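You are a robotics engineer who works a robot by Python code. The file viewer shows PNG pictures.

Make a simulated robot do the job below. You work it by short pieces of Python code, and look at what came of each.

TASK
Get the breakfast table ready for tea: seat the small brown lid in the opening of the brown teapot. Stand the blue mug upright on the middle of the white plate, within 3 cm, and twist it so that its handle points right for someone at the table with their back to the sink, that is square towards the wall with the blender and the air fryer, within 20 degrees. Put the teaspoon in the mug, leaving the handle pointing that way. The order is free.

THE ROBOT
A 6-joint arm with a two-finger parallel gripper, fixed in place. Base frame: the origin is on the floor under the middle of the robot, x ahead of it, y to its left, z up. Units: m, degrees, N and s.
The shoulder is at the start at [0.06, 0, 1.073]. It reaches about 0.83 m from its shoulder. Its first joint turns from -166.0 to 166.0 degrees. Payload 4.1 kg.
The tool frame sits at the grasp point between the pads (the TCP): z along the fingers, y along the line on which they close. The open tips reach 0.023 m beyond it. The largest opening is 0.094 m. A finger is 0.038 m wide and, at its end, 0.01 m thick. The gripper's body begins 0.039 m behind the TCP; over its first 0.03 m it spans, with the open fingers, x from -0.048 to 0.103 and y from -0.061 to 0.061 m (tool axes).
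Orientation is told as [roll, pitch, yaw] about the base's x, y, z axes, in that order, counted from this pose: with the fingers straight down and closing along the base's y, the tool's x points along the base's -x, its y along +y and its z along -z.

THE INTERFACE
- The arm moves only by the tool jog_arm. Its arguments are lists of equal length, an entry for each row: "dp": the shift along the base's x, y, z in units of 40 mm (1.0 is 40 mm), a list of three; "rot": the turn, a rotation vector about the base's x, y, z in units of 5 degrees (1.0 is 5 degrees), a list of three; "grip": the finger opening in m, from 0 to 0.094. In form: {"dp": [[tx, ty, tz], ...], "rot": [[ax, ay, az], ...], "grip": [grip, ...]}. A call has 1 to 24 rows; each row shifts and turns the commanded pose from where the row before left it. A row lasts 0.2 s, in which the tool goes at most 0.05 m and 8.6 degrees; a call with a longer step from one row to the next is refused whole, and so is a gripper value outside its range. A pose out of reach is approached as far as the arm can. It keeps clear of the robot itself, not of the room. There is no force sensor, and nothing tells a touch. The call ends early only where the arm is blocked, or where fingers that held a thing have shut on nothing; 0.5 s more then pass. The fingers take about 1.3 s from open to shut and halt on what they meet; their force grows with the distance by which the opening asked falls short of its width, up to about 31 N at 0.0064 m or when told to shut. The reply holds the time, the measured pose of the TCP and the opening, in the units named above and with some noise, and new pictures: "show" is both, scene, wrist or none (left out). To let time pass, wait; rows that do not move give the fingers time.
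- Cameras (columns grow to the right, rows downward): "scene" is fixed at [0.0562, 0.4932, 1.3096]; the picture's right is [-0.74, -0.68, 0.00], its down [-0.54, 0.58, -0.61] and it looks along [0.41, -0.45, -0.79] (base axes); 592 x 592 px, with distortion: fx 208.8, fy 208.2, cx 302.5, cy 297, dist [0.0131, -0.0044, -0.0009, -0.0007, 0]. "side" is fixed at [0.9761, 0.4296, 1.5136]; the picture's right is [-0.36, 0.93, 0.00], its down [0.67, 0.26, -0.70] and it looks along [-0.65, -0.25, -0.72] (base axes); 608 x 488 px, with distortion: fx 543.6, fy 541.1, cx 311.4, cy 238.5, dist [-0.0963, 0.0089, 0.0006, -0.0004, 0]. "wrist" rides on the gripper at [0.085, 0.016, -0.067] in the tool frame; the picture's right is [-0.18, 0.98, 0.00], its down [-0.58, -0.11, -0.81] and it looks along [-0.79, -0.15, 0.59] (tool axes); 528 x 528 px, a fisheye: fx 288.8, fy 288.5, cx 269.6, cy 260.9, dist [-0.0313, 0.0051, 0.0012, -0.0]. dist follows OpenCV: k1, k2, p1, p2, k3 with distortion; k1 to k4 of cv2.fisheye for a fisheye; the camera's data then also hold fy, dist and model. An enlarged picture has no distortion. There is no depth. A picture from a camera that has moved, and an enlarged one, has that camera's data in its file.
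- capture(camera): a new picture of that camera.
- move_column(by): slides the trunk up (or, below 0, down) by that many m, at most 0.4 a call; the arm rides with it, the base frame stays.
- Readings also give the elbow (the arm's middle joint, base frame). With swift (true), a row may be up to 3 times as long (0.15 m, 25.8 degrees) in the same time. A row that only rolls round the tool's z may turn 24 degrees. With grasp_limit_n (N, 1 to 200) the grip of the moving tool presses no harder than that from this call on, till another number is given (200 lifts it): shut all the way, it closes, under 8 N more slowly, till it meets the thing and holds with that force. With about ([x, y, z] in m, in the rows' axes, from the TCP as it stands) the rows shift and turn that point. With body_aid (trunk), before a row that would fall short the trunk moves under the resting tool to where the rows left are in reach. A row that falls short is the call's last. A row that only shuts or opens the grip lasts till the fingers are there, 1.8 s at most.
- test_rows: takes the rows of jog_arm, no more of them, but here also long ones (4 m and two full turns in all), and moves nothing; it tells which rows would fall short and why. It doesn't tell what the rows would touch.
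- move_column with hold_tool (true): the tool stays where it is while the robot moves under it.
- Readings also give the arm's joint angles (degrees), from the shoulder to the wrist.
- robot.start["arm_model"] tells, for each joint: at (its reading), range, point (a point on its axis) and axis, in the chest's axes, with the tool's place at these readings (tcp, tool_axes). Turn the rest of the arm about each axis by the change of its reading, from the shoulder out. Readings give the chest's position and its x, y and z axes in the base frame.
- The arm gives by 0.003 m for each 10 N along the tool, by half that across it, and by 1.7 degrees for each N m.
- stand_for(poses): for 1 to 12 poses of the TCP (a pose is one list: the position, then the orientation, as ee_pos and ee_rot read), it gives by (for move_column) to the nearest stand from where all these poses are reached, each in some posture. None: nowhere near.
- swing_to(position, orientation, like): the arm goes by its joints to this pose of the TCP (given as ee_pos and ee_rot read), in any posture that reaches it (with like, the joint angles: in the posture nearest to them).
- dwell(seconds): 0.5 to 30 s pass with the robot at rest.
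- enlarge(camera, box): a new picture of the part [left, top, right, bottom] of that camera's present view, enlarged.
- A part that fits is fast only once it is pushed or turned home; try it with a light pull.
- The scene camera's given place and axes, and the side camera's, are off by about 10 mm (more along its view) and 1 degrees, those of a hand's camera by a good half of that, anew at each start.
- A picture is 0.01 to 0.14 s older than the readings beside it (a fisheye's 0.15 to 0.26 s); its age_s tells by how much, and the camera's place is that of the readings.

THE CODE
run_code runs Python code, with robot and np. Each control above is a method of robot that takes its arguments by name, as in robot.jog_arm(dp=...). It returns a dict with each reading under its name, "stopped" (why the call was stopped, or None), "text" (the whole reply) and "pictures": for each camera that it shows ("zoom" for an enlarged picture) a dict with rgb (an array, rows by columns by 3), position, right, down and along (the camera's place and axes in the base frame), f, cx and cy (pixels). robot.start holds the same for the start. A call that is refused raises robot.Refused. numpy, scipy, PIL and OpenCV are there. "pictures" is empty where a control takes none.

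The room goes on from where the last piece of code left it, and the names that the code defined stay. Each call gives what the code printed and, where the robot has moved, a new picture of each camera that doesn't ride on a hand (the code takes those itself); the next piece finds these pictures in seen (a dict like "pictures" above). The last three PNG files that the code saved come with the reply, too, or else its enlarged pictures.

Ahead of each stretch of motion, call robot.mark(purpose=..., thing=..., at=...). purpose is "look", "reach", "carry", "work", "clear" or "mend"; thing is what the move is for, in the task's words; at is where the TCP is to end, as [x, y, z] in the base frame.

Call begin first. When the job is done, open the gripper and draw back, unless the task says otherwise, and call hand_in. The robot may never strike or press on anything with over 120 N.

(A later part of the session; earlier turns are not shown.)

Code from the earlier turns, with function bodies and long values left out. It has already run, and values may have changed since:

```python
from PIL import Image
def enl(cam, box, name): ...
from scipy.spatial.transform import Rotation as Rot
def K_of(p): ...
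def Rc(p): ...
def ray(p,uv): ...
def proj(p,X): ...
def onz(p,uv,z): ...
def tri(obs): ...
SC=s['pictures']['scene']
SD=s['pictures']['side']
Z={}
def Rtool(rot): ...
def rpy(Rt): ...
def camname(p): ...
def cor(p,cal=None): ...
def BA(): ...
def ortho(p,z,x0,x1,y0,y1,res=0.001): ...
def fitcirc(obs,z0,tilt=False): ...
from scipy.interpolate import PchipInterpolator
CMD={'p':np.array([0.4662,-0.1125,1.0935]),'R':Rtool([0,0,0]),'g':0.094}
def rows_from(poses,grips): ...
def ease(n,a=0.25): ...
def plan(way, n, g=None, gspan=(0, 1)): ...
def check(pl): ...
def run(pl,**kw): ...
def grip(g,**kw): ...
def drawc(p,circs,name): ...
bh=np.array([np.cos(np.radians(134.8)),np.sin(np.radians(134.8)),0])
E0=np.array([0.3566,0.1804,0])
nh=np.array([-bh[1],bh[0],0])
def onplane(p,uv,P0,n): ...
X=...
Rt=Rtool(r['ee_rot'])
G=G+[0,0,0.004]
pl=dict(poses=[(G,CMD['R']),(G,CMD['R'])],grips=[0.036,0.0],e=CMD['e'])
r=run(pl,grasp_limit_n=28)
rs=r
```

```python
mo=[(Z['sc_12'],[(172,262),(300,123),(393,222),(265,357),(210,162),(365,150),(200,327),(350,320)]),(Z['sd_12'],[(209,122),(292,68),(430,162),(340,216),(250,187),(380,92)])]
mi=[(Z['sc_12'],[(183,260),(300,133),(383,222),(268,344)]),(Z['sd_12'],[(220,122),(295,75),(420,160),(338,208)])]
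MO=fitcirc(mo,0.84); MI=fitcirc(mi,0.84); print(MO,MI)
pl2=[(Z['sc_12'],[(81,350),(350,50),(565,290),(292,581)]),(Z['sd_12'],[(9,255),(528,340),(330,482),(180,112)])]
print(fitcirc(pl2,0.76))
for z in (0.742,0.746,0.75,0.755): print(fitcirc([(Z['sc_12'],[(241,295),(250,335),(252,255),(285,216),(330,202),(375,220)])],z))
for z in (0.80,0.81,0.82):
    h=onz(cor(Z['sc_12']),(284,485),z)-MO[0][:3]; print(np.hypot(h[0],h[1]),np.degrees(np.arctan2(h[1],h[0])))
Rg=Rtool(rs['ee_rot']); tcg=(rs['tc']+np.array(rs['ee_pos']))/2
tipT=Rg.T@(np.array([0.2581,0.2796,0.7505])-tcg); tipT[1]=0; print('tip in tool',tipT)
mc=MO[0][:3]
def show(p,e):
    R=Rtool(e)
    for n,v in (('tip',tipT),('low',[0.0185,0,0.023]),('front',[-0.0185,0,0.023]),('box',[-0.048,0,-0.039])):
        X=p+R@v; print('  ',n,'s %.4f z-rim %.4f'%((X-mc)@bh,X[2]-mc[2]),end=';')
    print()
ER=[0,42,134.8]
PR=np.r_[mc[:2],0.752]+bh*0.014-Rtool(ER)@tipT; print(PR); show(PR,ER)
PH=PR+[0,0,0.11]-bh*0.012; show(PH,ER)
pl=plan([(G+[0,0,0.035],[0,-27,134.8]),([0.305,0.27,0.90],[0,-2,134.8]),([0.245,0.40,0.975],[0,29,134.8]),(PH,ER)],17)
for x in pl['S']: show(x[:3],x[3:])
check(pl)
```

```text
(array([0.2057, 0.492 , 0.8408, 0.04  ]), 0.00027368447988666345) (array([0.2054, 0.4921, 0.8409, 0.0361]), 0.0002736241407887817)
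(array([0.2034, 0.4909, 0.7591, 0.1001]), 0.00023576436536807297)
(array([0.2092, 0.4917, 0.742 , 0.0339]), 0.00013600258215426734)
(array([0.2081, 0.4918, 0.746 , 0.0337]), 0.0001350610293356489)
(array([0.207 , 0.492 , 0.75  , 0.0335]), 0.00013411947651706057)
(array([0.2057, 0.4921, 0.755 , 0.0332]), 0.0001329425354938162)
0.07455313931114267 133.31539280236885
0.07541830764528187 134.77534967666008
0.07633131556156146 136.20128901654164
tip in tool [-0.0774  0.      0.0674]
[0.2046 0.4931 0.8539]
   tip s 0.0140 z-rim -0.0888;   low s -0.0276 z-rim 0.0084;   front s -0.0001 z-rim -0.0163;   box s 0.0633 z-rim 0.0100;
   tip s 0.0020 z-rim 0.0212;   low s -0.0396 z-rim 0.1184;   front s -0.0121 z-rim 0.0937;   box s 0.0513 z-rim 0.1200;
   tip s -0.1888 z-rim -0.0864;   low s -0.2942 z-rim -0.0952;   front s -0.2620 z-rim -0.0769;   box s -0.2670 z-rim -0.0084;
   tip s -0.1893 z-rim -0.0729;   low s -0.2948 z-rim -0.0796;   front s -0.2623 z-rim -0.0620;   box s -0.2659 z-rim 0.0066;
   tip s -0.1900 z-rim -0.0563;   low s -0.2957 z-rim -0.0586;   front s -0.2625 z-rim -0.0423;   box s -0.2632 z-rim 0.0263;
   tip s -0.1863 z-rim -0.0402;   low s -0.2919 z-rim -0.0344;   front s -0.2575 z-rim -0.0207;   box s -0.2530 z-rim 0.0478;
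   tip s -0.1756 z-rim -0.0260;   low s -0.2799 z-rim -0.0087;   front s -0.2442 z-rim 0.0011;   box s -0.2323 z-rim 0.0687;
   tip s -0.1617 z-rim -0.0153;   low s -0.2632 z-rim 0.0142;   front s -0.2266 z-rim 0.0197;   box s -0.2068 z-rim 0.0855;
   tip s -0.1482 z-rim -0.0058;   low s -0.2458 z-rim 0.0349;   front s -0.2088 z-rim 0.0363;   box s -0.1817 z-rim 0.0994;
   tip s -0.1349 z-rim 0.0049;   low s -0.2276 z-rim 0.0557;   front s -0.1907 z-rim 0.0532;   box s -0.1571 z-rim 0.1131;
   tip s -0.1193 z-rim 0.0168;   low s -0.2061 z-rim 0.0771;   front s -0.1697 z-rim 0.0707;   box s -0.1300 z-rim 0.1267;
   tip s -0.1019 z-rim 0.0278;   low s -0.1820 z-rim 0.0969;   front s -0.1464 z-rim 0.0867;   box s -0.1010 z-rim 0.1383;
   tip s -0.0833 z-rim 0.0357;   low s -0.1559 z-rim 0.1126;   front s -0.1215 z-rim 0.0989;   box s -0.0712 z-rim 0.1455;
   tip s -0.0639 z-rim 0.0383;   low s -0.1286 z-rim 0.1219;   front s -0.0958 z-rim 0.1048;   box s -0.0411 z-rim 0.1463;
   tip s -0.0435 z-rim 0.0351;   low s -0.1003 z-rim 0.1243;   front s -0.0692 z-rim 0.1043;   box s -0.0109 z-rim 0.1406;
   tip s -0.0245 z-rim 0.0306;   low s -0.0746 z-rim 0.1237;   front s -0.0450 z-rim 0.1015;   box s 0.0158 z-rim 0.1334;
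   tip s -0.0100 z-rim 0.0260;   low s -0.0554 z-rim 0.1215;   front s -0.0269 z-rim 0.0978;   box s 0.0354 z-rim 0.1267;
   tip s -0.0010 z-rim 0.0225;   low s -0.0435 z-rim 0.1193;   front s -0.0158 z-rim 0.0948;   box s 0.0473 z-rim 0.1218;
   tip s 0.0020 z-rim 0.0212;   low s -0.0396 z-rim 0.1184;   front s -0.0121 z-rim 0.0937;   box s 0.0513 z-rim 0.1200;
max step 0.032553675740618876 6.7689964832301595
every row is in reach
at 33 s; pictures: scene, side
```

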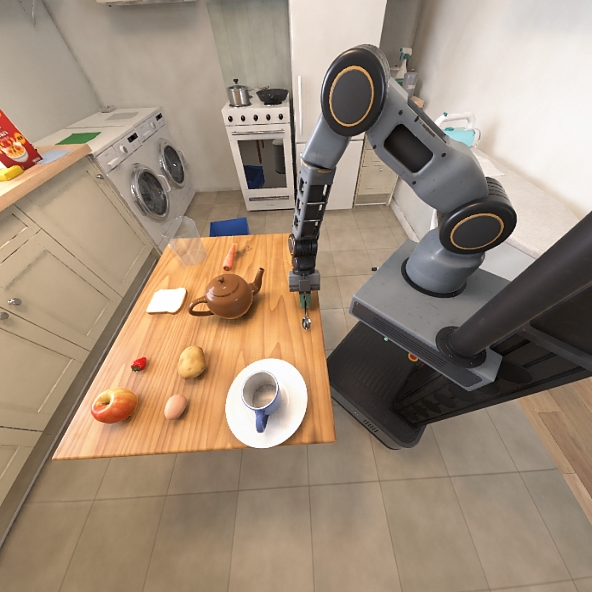

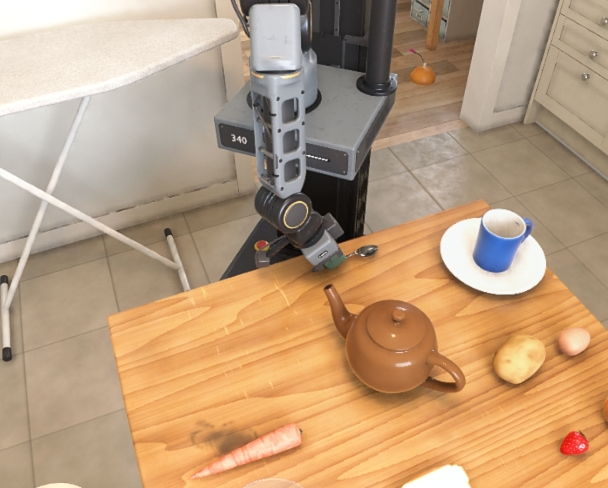

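```python
print('pole',tri([(cor(SD),(377,85)),(cor(SC),(460,347))]))
print('chest corner',tri([(cor(SD),(357,151)),(cor(SC),(352,298))]))
ER=[0,43,134.8-180]; RR=Rtool(ER)
PR=np.r_[mc[:2],0.758]-bh*0.013-RR@tipT; print(PR); show(PR,ER)
PH=PR+[0,0,0.105]+bh*0.011; show(PH,ER)
E1=[0,-30,134.8]
pl=plan([(G+[0,0,0.04],E1),([0.305,0.285,0.90],E1),([0.25,0.42,0.968],E1),(PH,E1)],24)
F=PchipInterpolator(np.r_[0,np.arange(1,25)/24],np.vstack([G,pl['S'][:,:3]]))
Pp=F(np.linspace(0.04,1,25)[1:])
st=np.array([0,3,7]+[8.5]*19+[6,2.5]); roll=np.cumsum(st); print(roll[-1])
tilt=30+13*roll/180
pl['poses']=[(p,Rtool([0,-t,134.8])@Rot.from_euler('z',a,degrees=True).as_matrix()) for p,t,a in zip(Pp,tilt,roll)]
pl['e']=np.array(ER); print(rpy(pl['poses'][-1][1]))
for p,R in pl['poses']:
    tp=p+R@tipT; print(p,'tip',tp,'d %.3f'%np.linalg.norm(tp[:2]-mc[:2]),'cam',p+R@[0.085,0.016,-0.067])
check(pl); plS=pl
```

```text
pole (array([-0.0623,  0.1672,  0.9069]), [0.001037151615455069, 0.001037151615455223])
chest corner (array([0.1767, 0.2003, 0.901 ]), [0.0007950991662609437, 0.000795099166261028])
[0.2073 0.4904 0.8601]
   tip s -0.0130 z-rim -0.0828;   low s 0.0269 z-rim 0.0151;   front s -0.0002 z-rim -0.0101;   box s -0.0641 z-rim 0.0151;
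   tip s -0.0020 z-rim 0.0222;   low s 0.0379 z-rim 0.1201;   front s 0.0108 z-rim 0.0949;   box s -0.0531 z-rim 0.1201;
180.0
[  0.   43.  -45.2]
[0.3293 0.2068 0.7771] tip [0.2582 0.2783 0.7574] d 0.220 cam [0.3934 0.1195 0.7926]
[0.3293 0.2068 0.7864] tip [0.2611 0.2812 0.767 ] d 0.218 cam [0.3897 0.1169 0.802 ]
[0.3293 0.2068 0.7988] tip [0.2683 0.2872 0.7798] d 0.214 cam [0.3807 0.1116 0.8151]
[0.3291 0.2072 0.8133] tip [0.2777 0.2939 0.7939] d 0.211 cam [0.3692 0.107  0.8312]
[0.3277 0.2121 0.8301] tip [0.2863 0.3037 0.8094] d 0.205 cam [0.3561 0.1085 0.8507]
[0.3242 0.2239 0.848 ] tip [0.2931 0.3191 0.8251] d 0.194 cam [0.3409 0.1186 0.8722]
[0.3192 0.2406 0.8651] tip [0.2985 0.3378 0.8391] d 0.180 cam [0.3245 0.1352 0.8938]
[0.3134 0.2594 0.8807] tip [0.3029 0.3571 0.8509] d 0.166 cam [0.3077 0.1555 0.9147]
[0.3075 0.2776 0.8945] tip [0.3069 0.3743 0.8601] d 0.155 cam [0.2917 0.1769 0.9344]
[0.3017 0.2945 0.9072] tip [0.3103 0.3888 0.8675] d 0.147 cam [0.2769 0.1986 0.9536]
[0.2956 0.3117 0.9199] tip [0.3124 0.4023 0.8744] d 0.139 cam [0.2629 0.222  0.9731]
[0.2888 0.3301 0.9325] tip [0.3129 0.4155 0.881 ] d 0.132 cam [0.2497 0.2477 0.993 ]
[0.2815 0.3491 0.9444] tip [0.3116 0.4283 0.8864] d 0.124 cam [0.2376 0.2751 1.012 ]
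[0.2737 0.3685 0.9546] tip [0.3083 0.4405 0.89  ] d 0.115 cam [0.2266 0.3039 1.0293]
[0.2653 0.3879 0.9624] tip [0.303  0.4518 0.8914] d 0.105 cam [0.2168 0.3334 1.0439]
[0.2564 0.4072 0.9668] tip [0.2956 0.4623 0.8896] d 0.095 cam [0.2084 0.3631 1.0547]
[0.2468 0.426  0.968 ] tip [0.286  0.472  0.8849] d 0.083 cam [0.2011 0.3927 1.0616]
[0.2363 0.4444 0.9679] tip [0.2738 0.4809 0.8796] d 0.069 cam [0.1945 0.4217 1.0665]
[0.2258 0.4609 0.9676] tip [0.26   0.4879 0.8746] d 0.054 cam [0.1896 0.4487 1.0701]
[0.2167 0.4743 0.967 ] tip [0.2461 0.4919 0.8703] d 0.040 cam [0.1877 0.4721 1.0725]
[0.2093 0.4847 0.9664] tip [0.2326 0.4934 0.8667] d 0.027 cam [0.1888 0.4918 1.0736]
[0.2039 0.4922 0.9657] tip [0.2199 0.4924 0.8643] d 0.014 cam [0.1931 0.5077 1.0735]
[0.2007 0.4967 0.9653] tip [0.2108 0.4913 0.8632] d 0.005 cam [0.1972 0.5176 1.0726]
[0.1996 0.4982 0.9651] tip [0.2071 0.4906 0.863 ] d 0.002 cam [0.1993 0.5211 1.0721]
max step 0.025111156305445068 8.522098810349242
every row is in reach
at 33 s; pictures: scene, side
```

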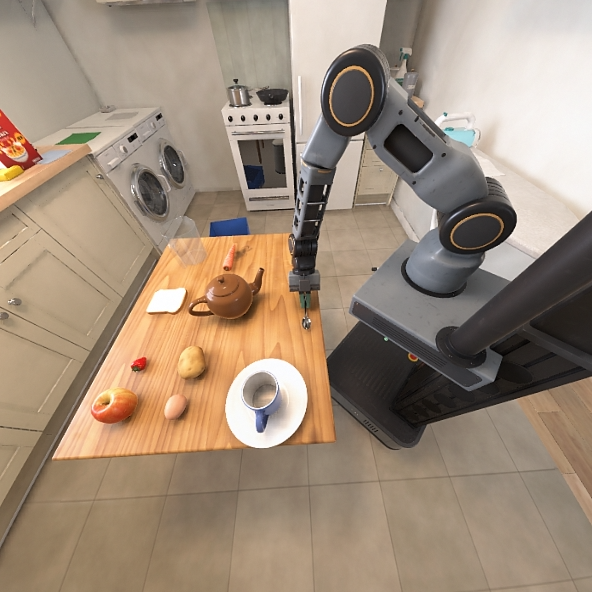

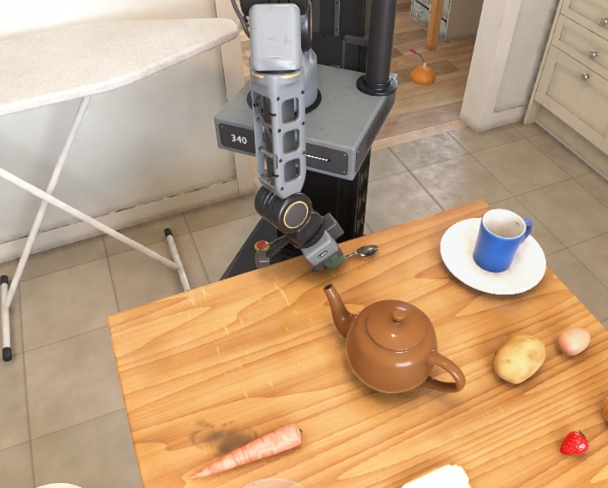

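```python
robot.mark(purpose='carry',thing='teaspoon',at=[float(v) for v in PR])
r=run(plS); w13=r['w']; Image.fromarray(w13['rgb']).save('a.png')
Z['sc_13']=enl('scene',[185,315,315,445],'b.png')
Z['sd_13']=enl('side',[420,130,590,266],'c.png')
```

```text
stopped None t 38.1 cmd [0.1996 0.4982 0.9651] ee [0.1994, 0.5, 0.967] [0.0, 43.1, -44.9] cam-tcp [0.1984 0.4996 0.9653] gap 0.0072 J [-61.5, 34.7, 0.0, 100.6, 60.3, 48.9, 63.2] chest [-0.0003, 0.0005, 1.0727]
at 38 s; pictures: scene, side, a.png, b.png, c.png
```

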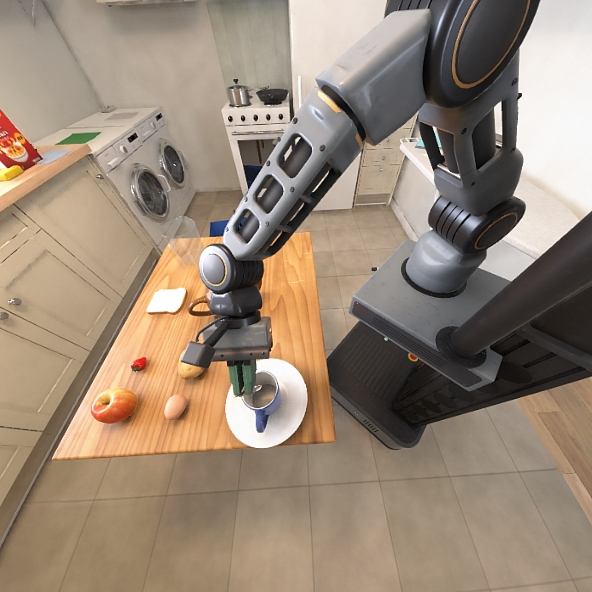

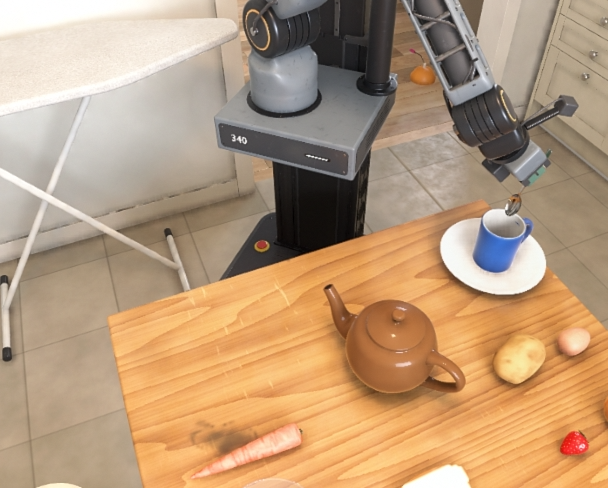

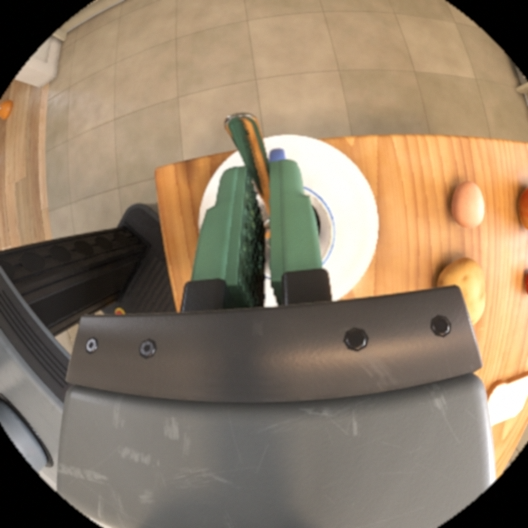

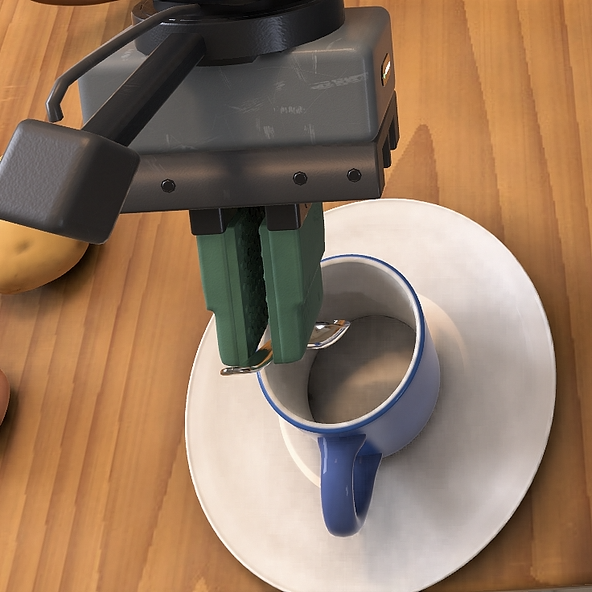

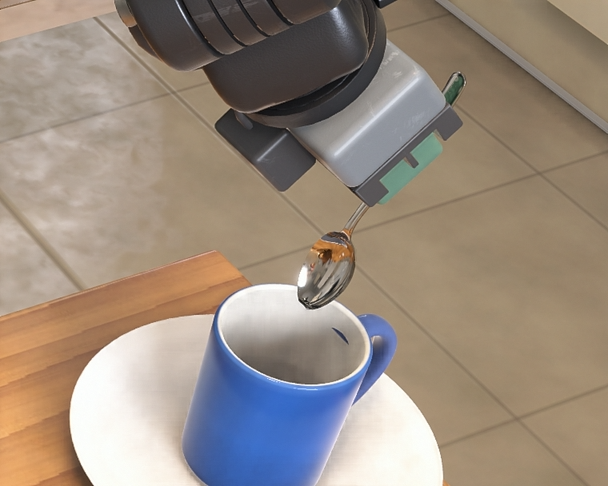

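```python
T=tri([(cor(Z['sd_13']),(306,307)),(cor(Z['sc_13']),(341,323))]); print(T, (T[0]-mc)@bh,(T[0]-mc)@nh)
Tp=r['tc']+Rtool(r['ee_rot'])@tipT; print(Tp,proj(cor(Z['sd_13']),Tp),proj(cor(Z['sc_13']),Tp))
En=tri([(cor(Z['sd_13']),(460,73)),(cor(Z['sc_13']),(230,371)),(cor(w13),(240,113))]); print(En,(En[0]-mc)@bh,(En[0]-mc)@nh,np.linalg.norm(En[0]-T[0]))
print(fitcirc([(Z['sc_13'],[(426,332),(330,433),(355,254),(275,407)]),(Z['sd_13'],[(214,322),(268,284),(371,350),(310,392)])],0.84))
```

```text
(array([0.2044, 0.4909, 0.8605]), [0.002698346185778683, 0.0026983461857788232]) 0.00012379618378895302 0.0016808016353689384
[0.2058 0.4922 0.8631] [304.2835 303.9943] [330.9473 325.8343]
(array([0.1739, 0.5272, 0.9957]), [0.0018296165583847788, 0.0008804096302679845, 0.001832558114541908]) 0.047312550395681476 -0.0022129940302990166 0.1431924754247187
(array([0.2054, 0.4918, 0.8396, 0.04  ]), 0.0002649676767225652)
at 38 s; pictures: none, as the robot has not moved
```

```python
PR2=PR+nh*(-0.0003)+[0,0,0.0]
robot.mark(purpose='carry',thing='teaspoon',at=[float(v) for v in PR2])
pl=plan([(PR2,ER)],9); check(pl)
r=run(pl); w14=r['w']; Image.fromarray(w14['rgb']).save('a.png')
Z['sc_14']=enl('scene',[185,315,315,445],'b.png')
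Z['sd_14']=enl('side',[420,160,590,296],'c.png')
```

```text
max step 0.015640747318475028 4.970540934851731e-15
every row is in reach
stopped None t 40.2 cmd [0.2075 0.4906 0.8601] ee [0.2068, 0.4921, 0.8594] [0.3, 43.2, -44.9] cam-tcp [0.2064 0.4907 0.8595] gap 0.0072 J [-60.2, 48.2, 0.0, 99.6, 70.3, 44.4, 47.1] chest [-0.0004, 0.0005, 1.0727]
at 40 s; pictures: scene, side, a.png, b.png, c.png
```

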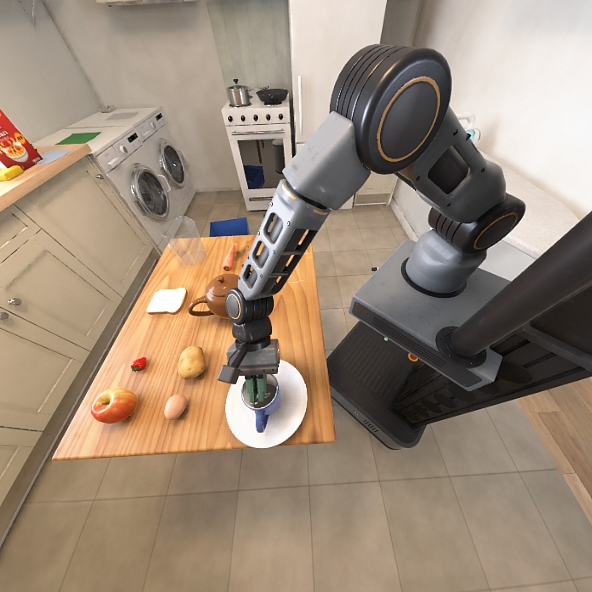

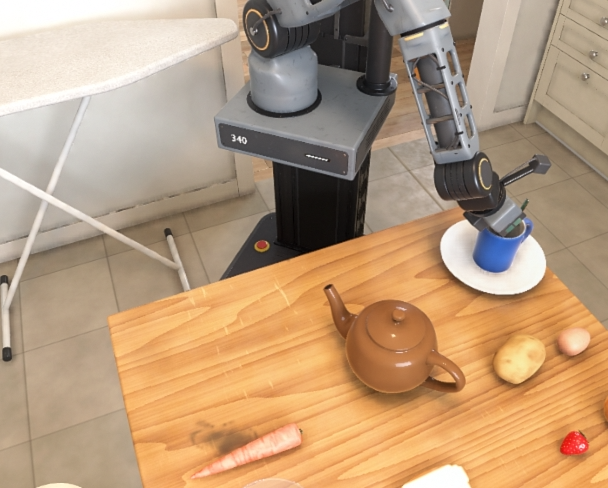

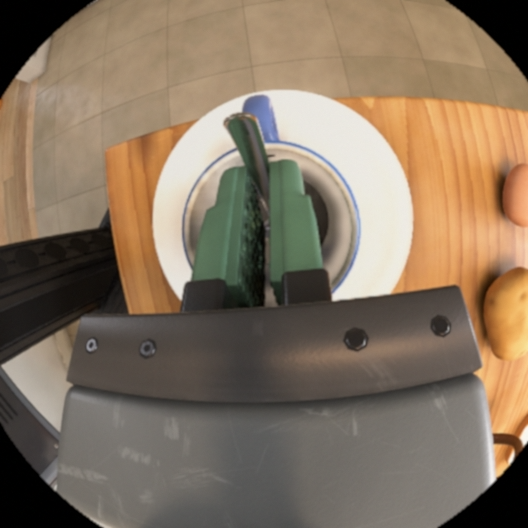

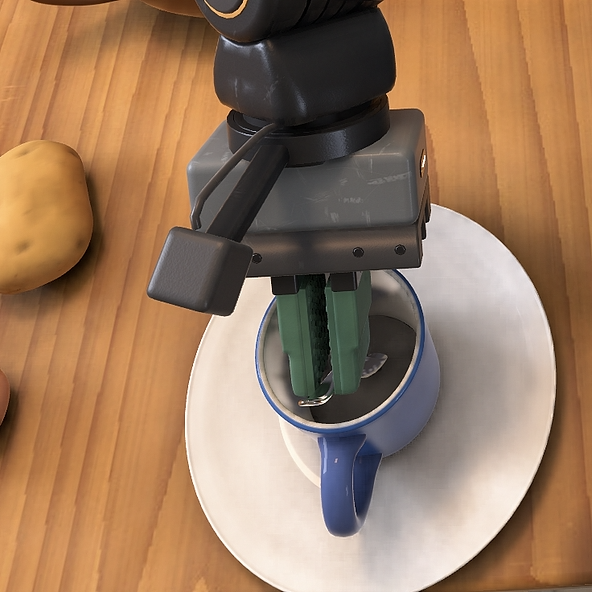

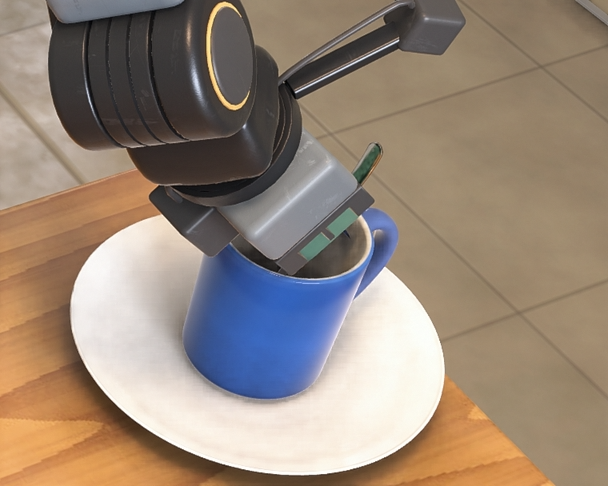

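```python
END=PR2-bh*0.10+[0,0,0.15]
robot.mark(purpose='clear',thing='teaspoon',at=[float(v) for v in END])
r=grip(0.022); w15=r['w']
pl=plan([(PR2-bh*0.022+[0,0,0.04],ER),(END,ER)],8,g=0.094,gspan=(0.35,1)); check(pl)
r=run(pl); w16=r['w']; Image.fromarray(np.hstack([w15['rgb'],w16['rgb']])).save('a.png')
Z['sc_16']=enl('scene',[212,350,312,450],'b.png')
Z['sd_16']=enl('side',[440,190,565,298],'c.png')
```

```text
stopped None t 41.0 cmd [0.2075 0.4906 0.8601] ee [0.207, 0.4907, 0.8592] [0.3, 43.2, -44.9] cam-tcp [0.2088 0.4898 0.8589] gap 0.022 J [-60.1, 48.1, 0.0, 99.6, 70.2, 44.4, 47.0] chest [-0.0004, 0.0004, 1.0727]
max step 0.030160819277725945 0.0
every row is in reach
stopped None t 43.0 cmd [0.278  0.4196 1.0101] ee [0.2774, 0.4199, 1.0108] [0.3, 43.1, -45.2] cam-tcp [0.2773 0.4185 1.0106] gap 0.0941 J [-47.7, 26.7, 0.0, 104.7, 52.7, 59.2, 60.4] chest [-0.0004, 0.0003, 1.0727]
at 43 s; pictures: scene, side, a.png, b.png, c.png
```

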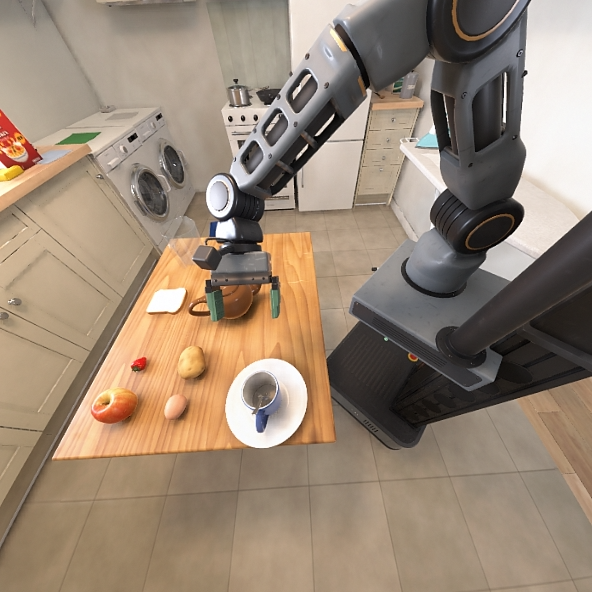

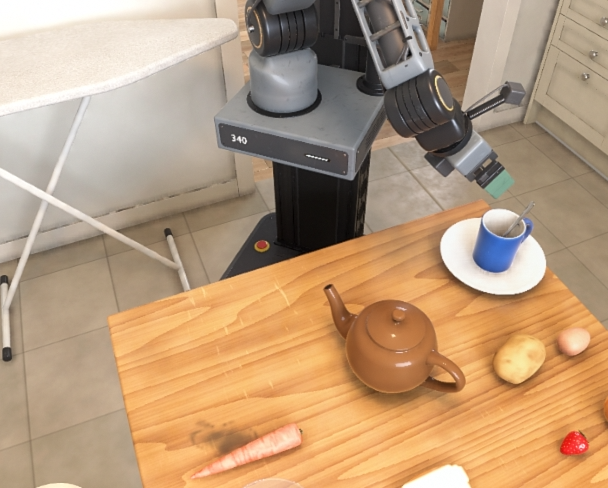

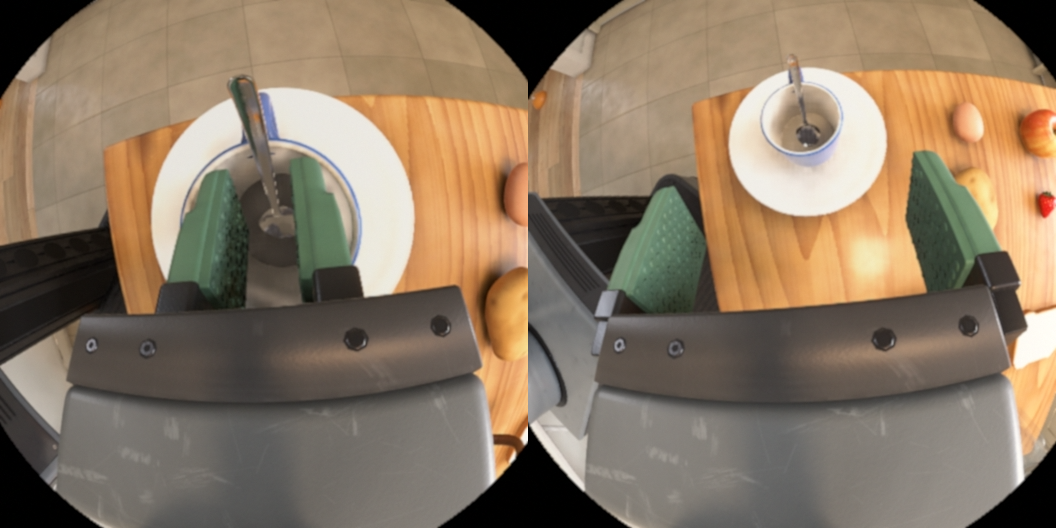

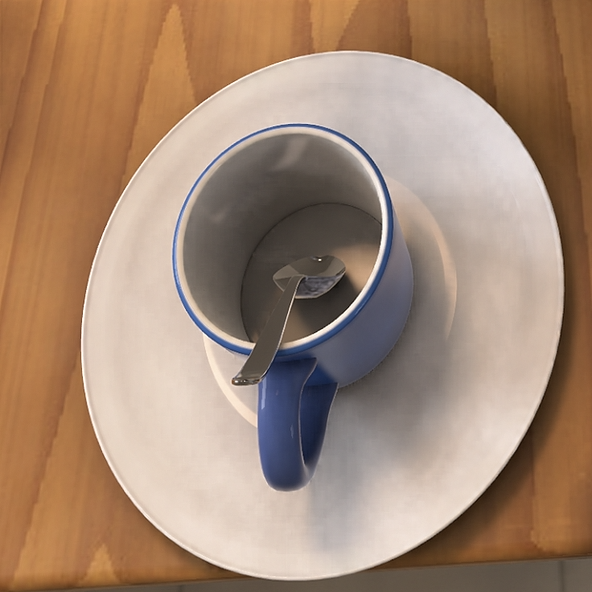

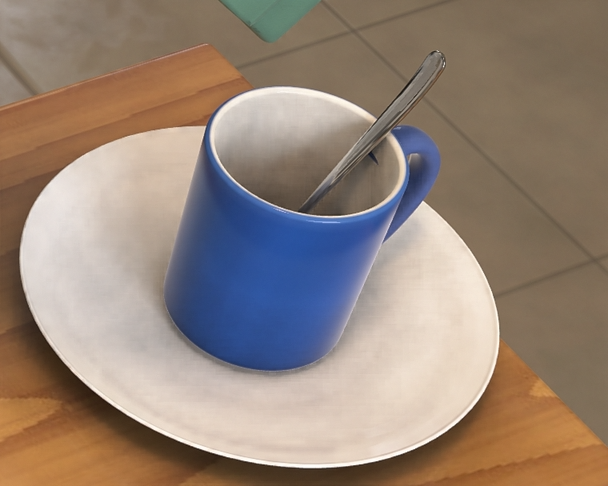

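```python
enl('side',[320,270,480,400],'a.png')
sc=robot.capture(camera='scene')['pictures']['scene']
Image.fromarray(np.hstack([SC['rgb'][200:470,40:350],sc['rgb'][200:470,40:350]])).resize((1550,675),Image.LANCZOS).save('b.png')
print('mug off plate centre',np.linalg.norm(MO[0][:2]-fitcirc(pl2,0.76)[0][:2]))
```

```text
mug off plate centre 0.00254392186833544
at 43 s; pictures: a.png, b.png
```

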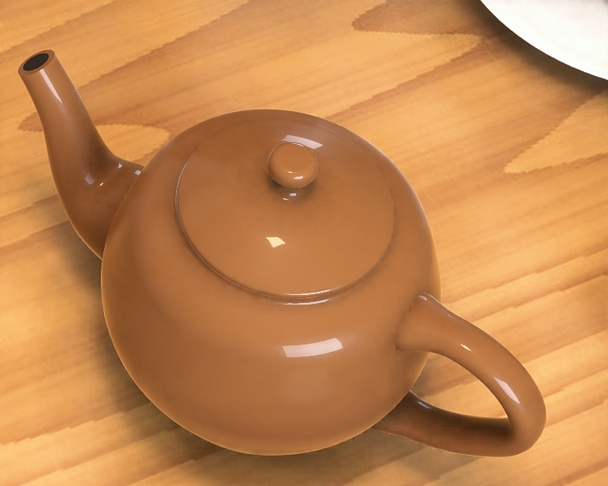

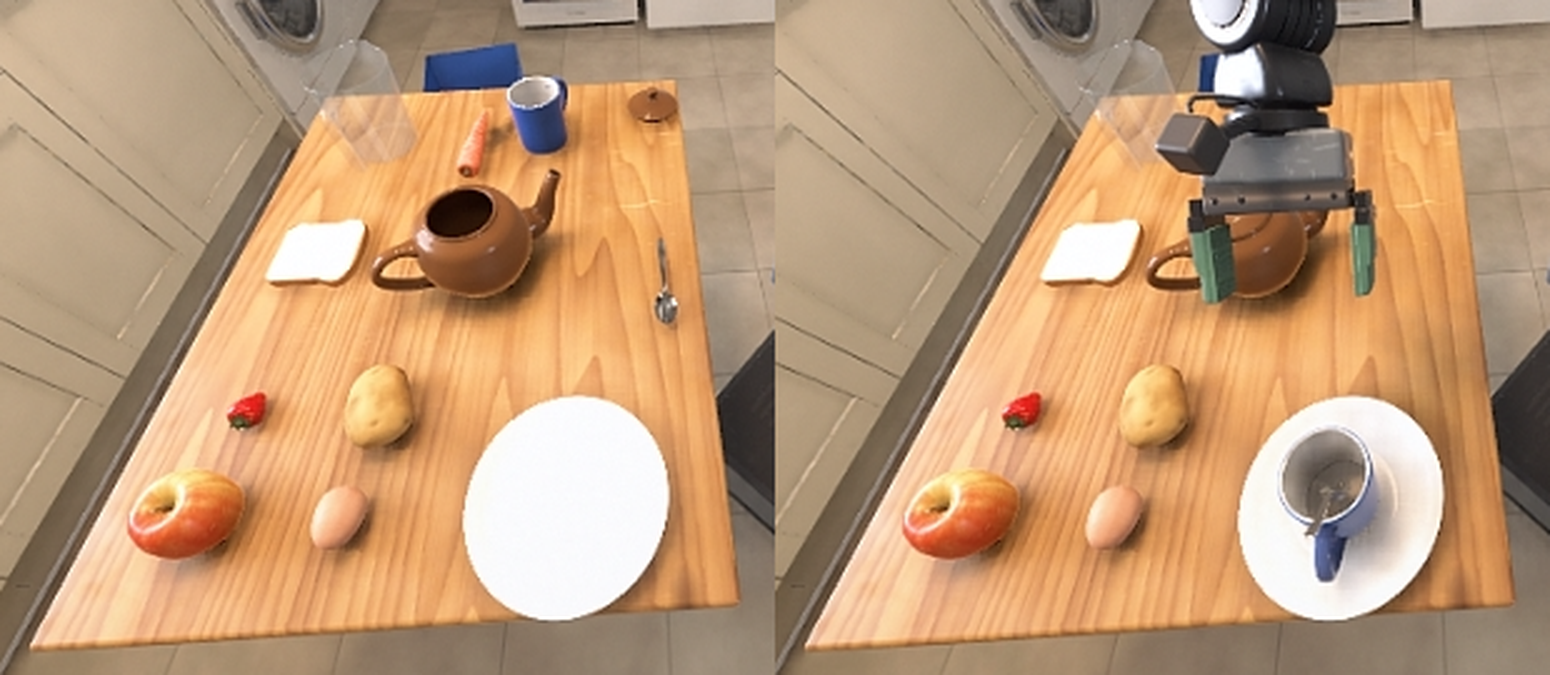

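Request:
hand_in()

```text
Handed in.
```

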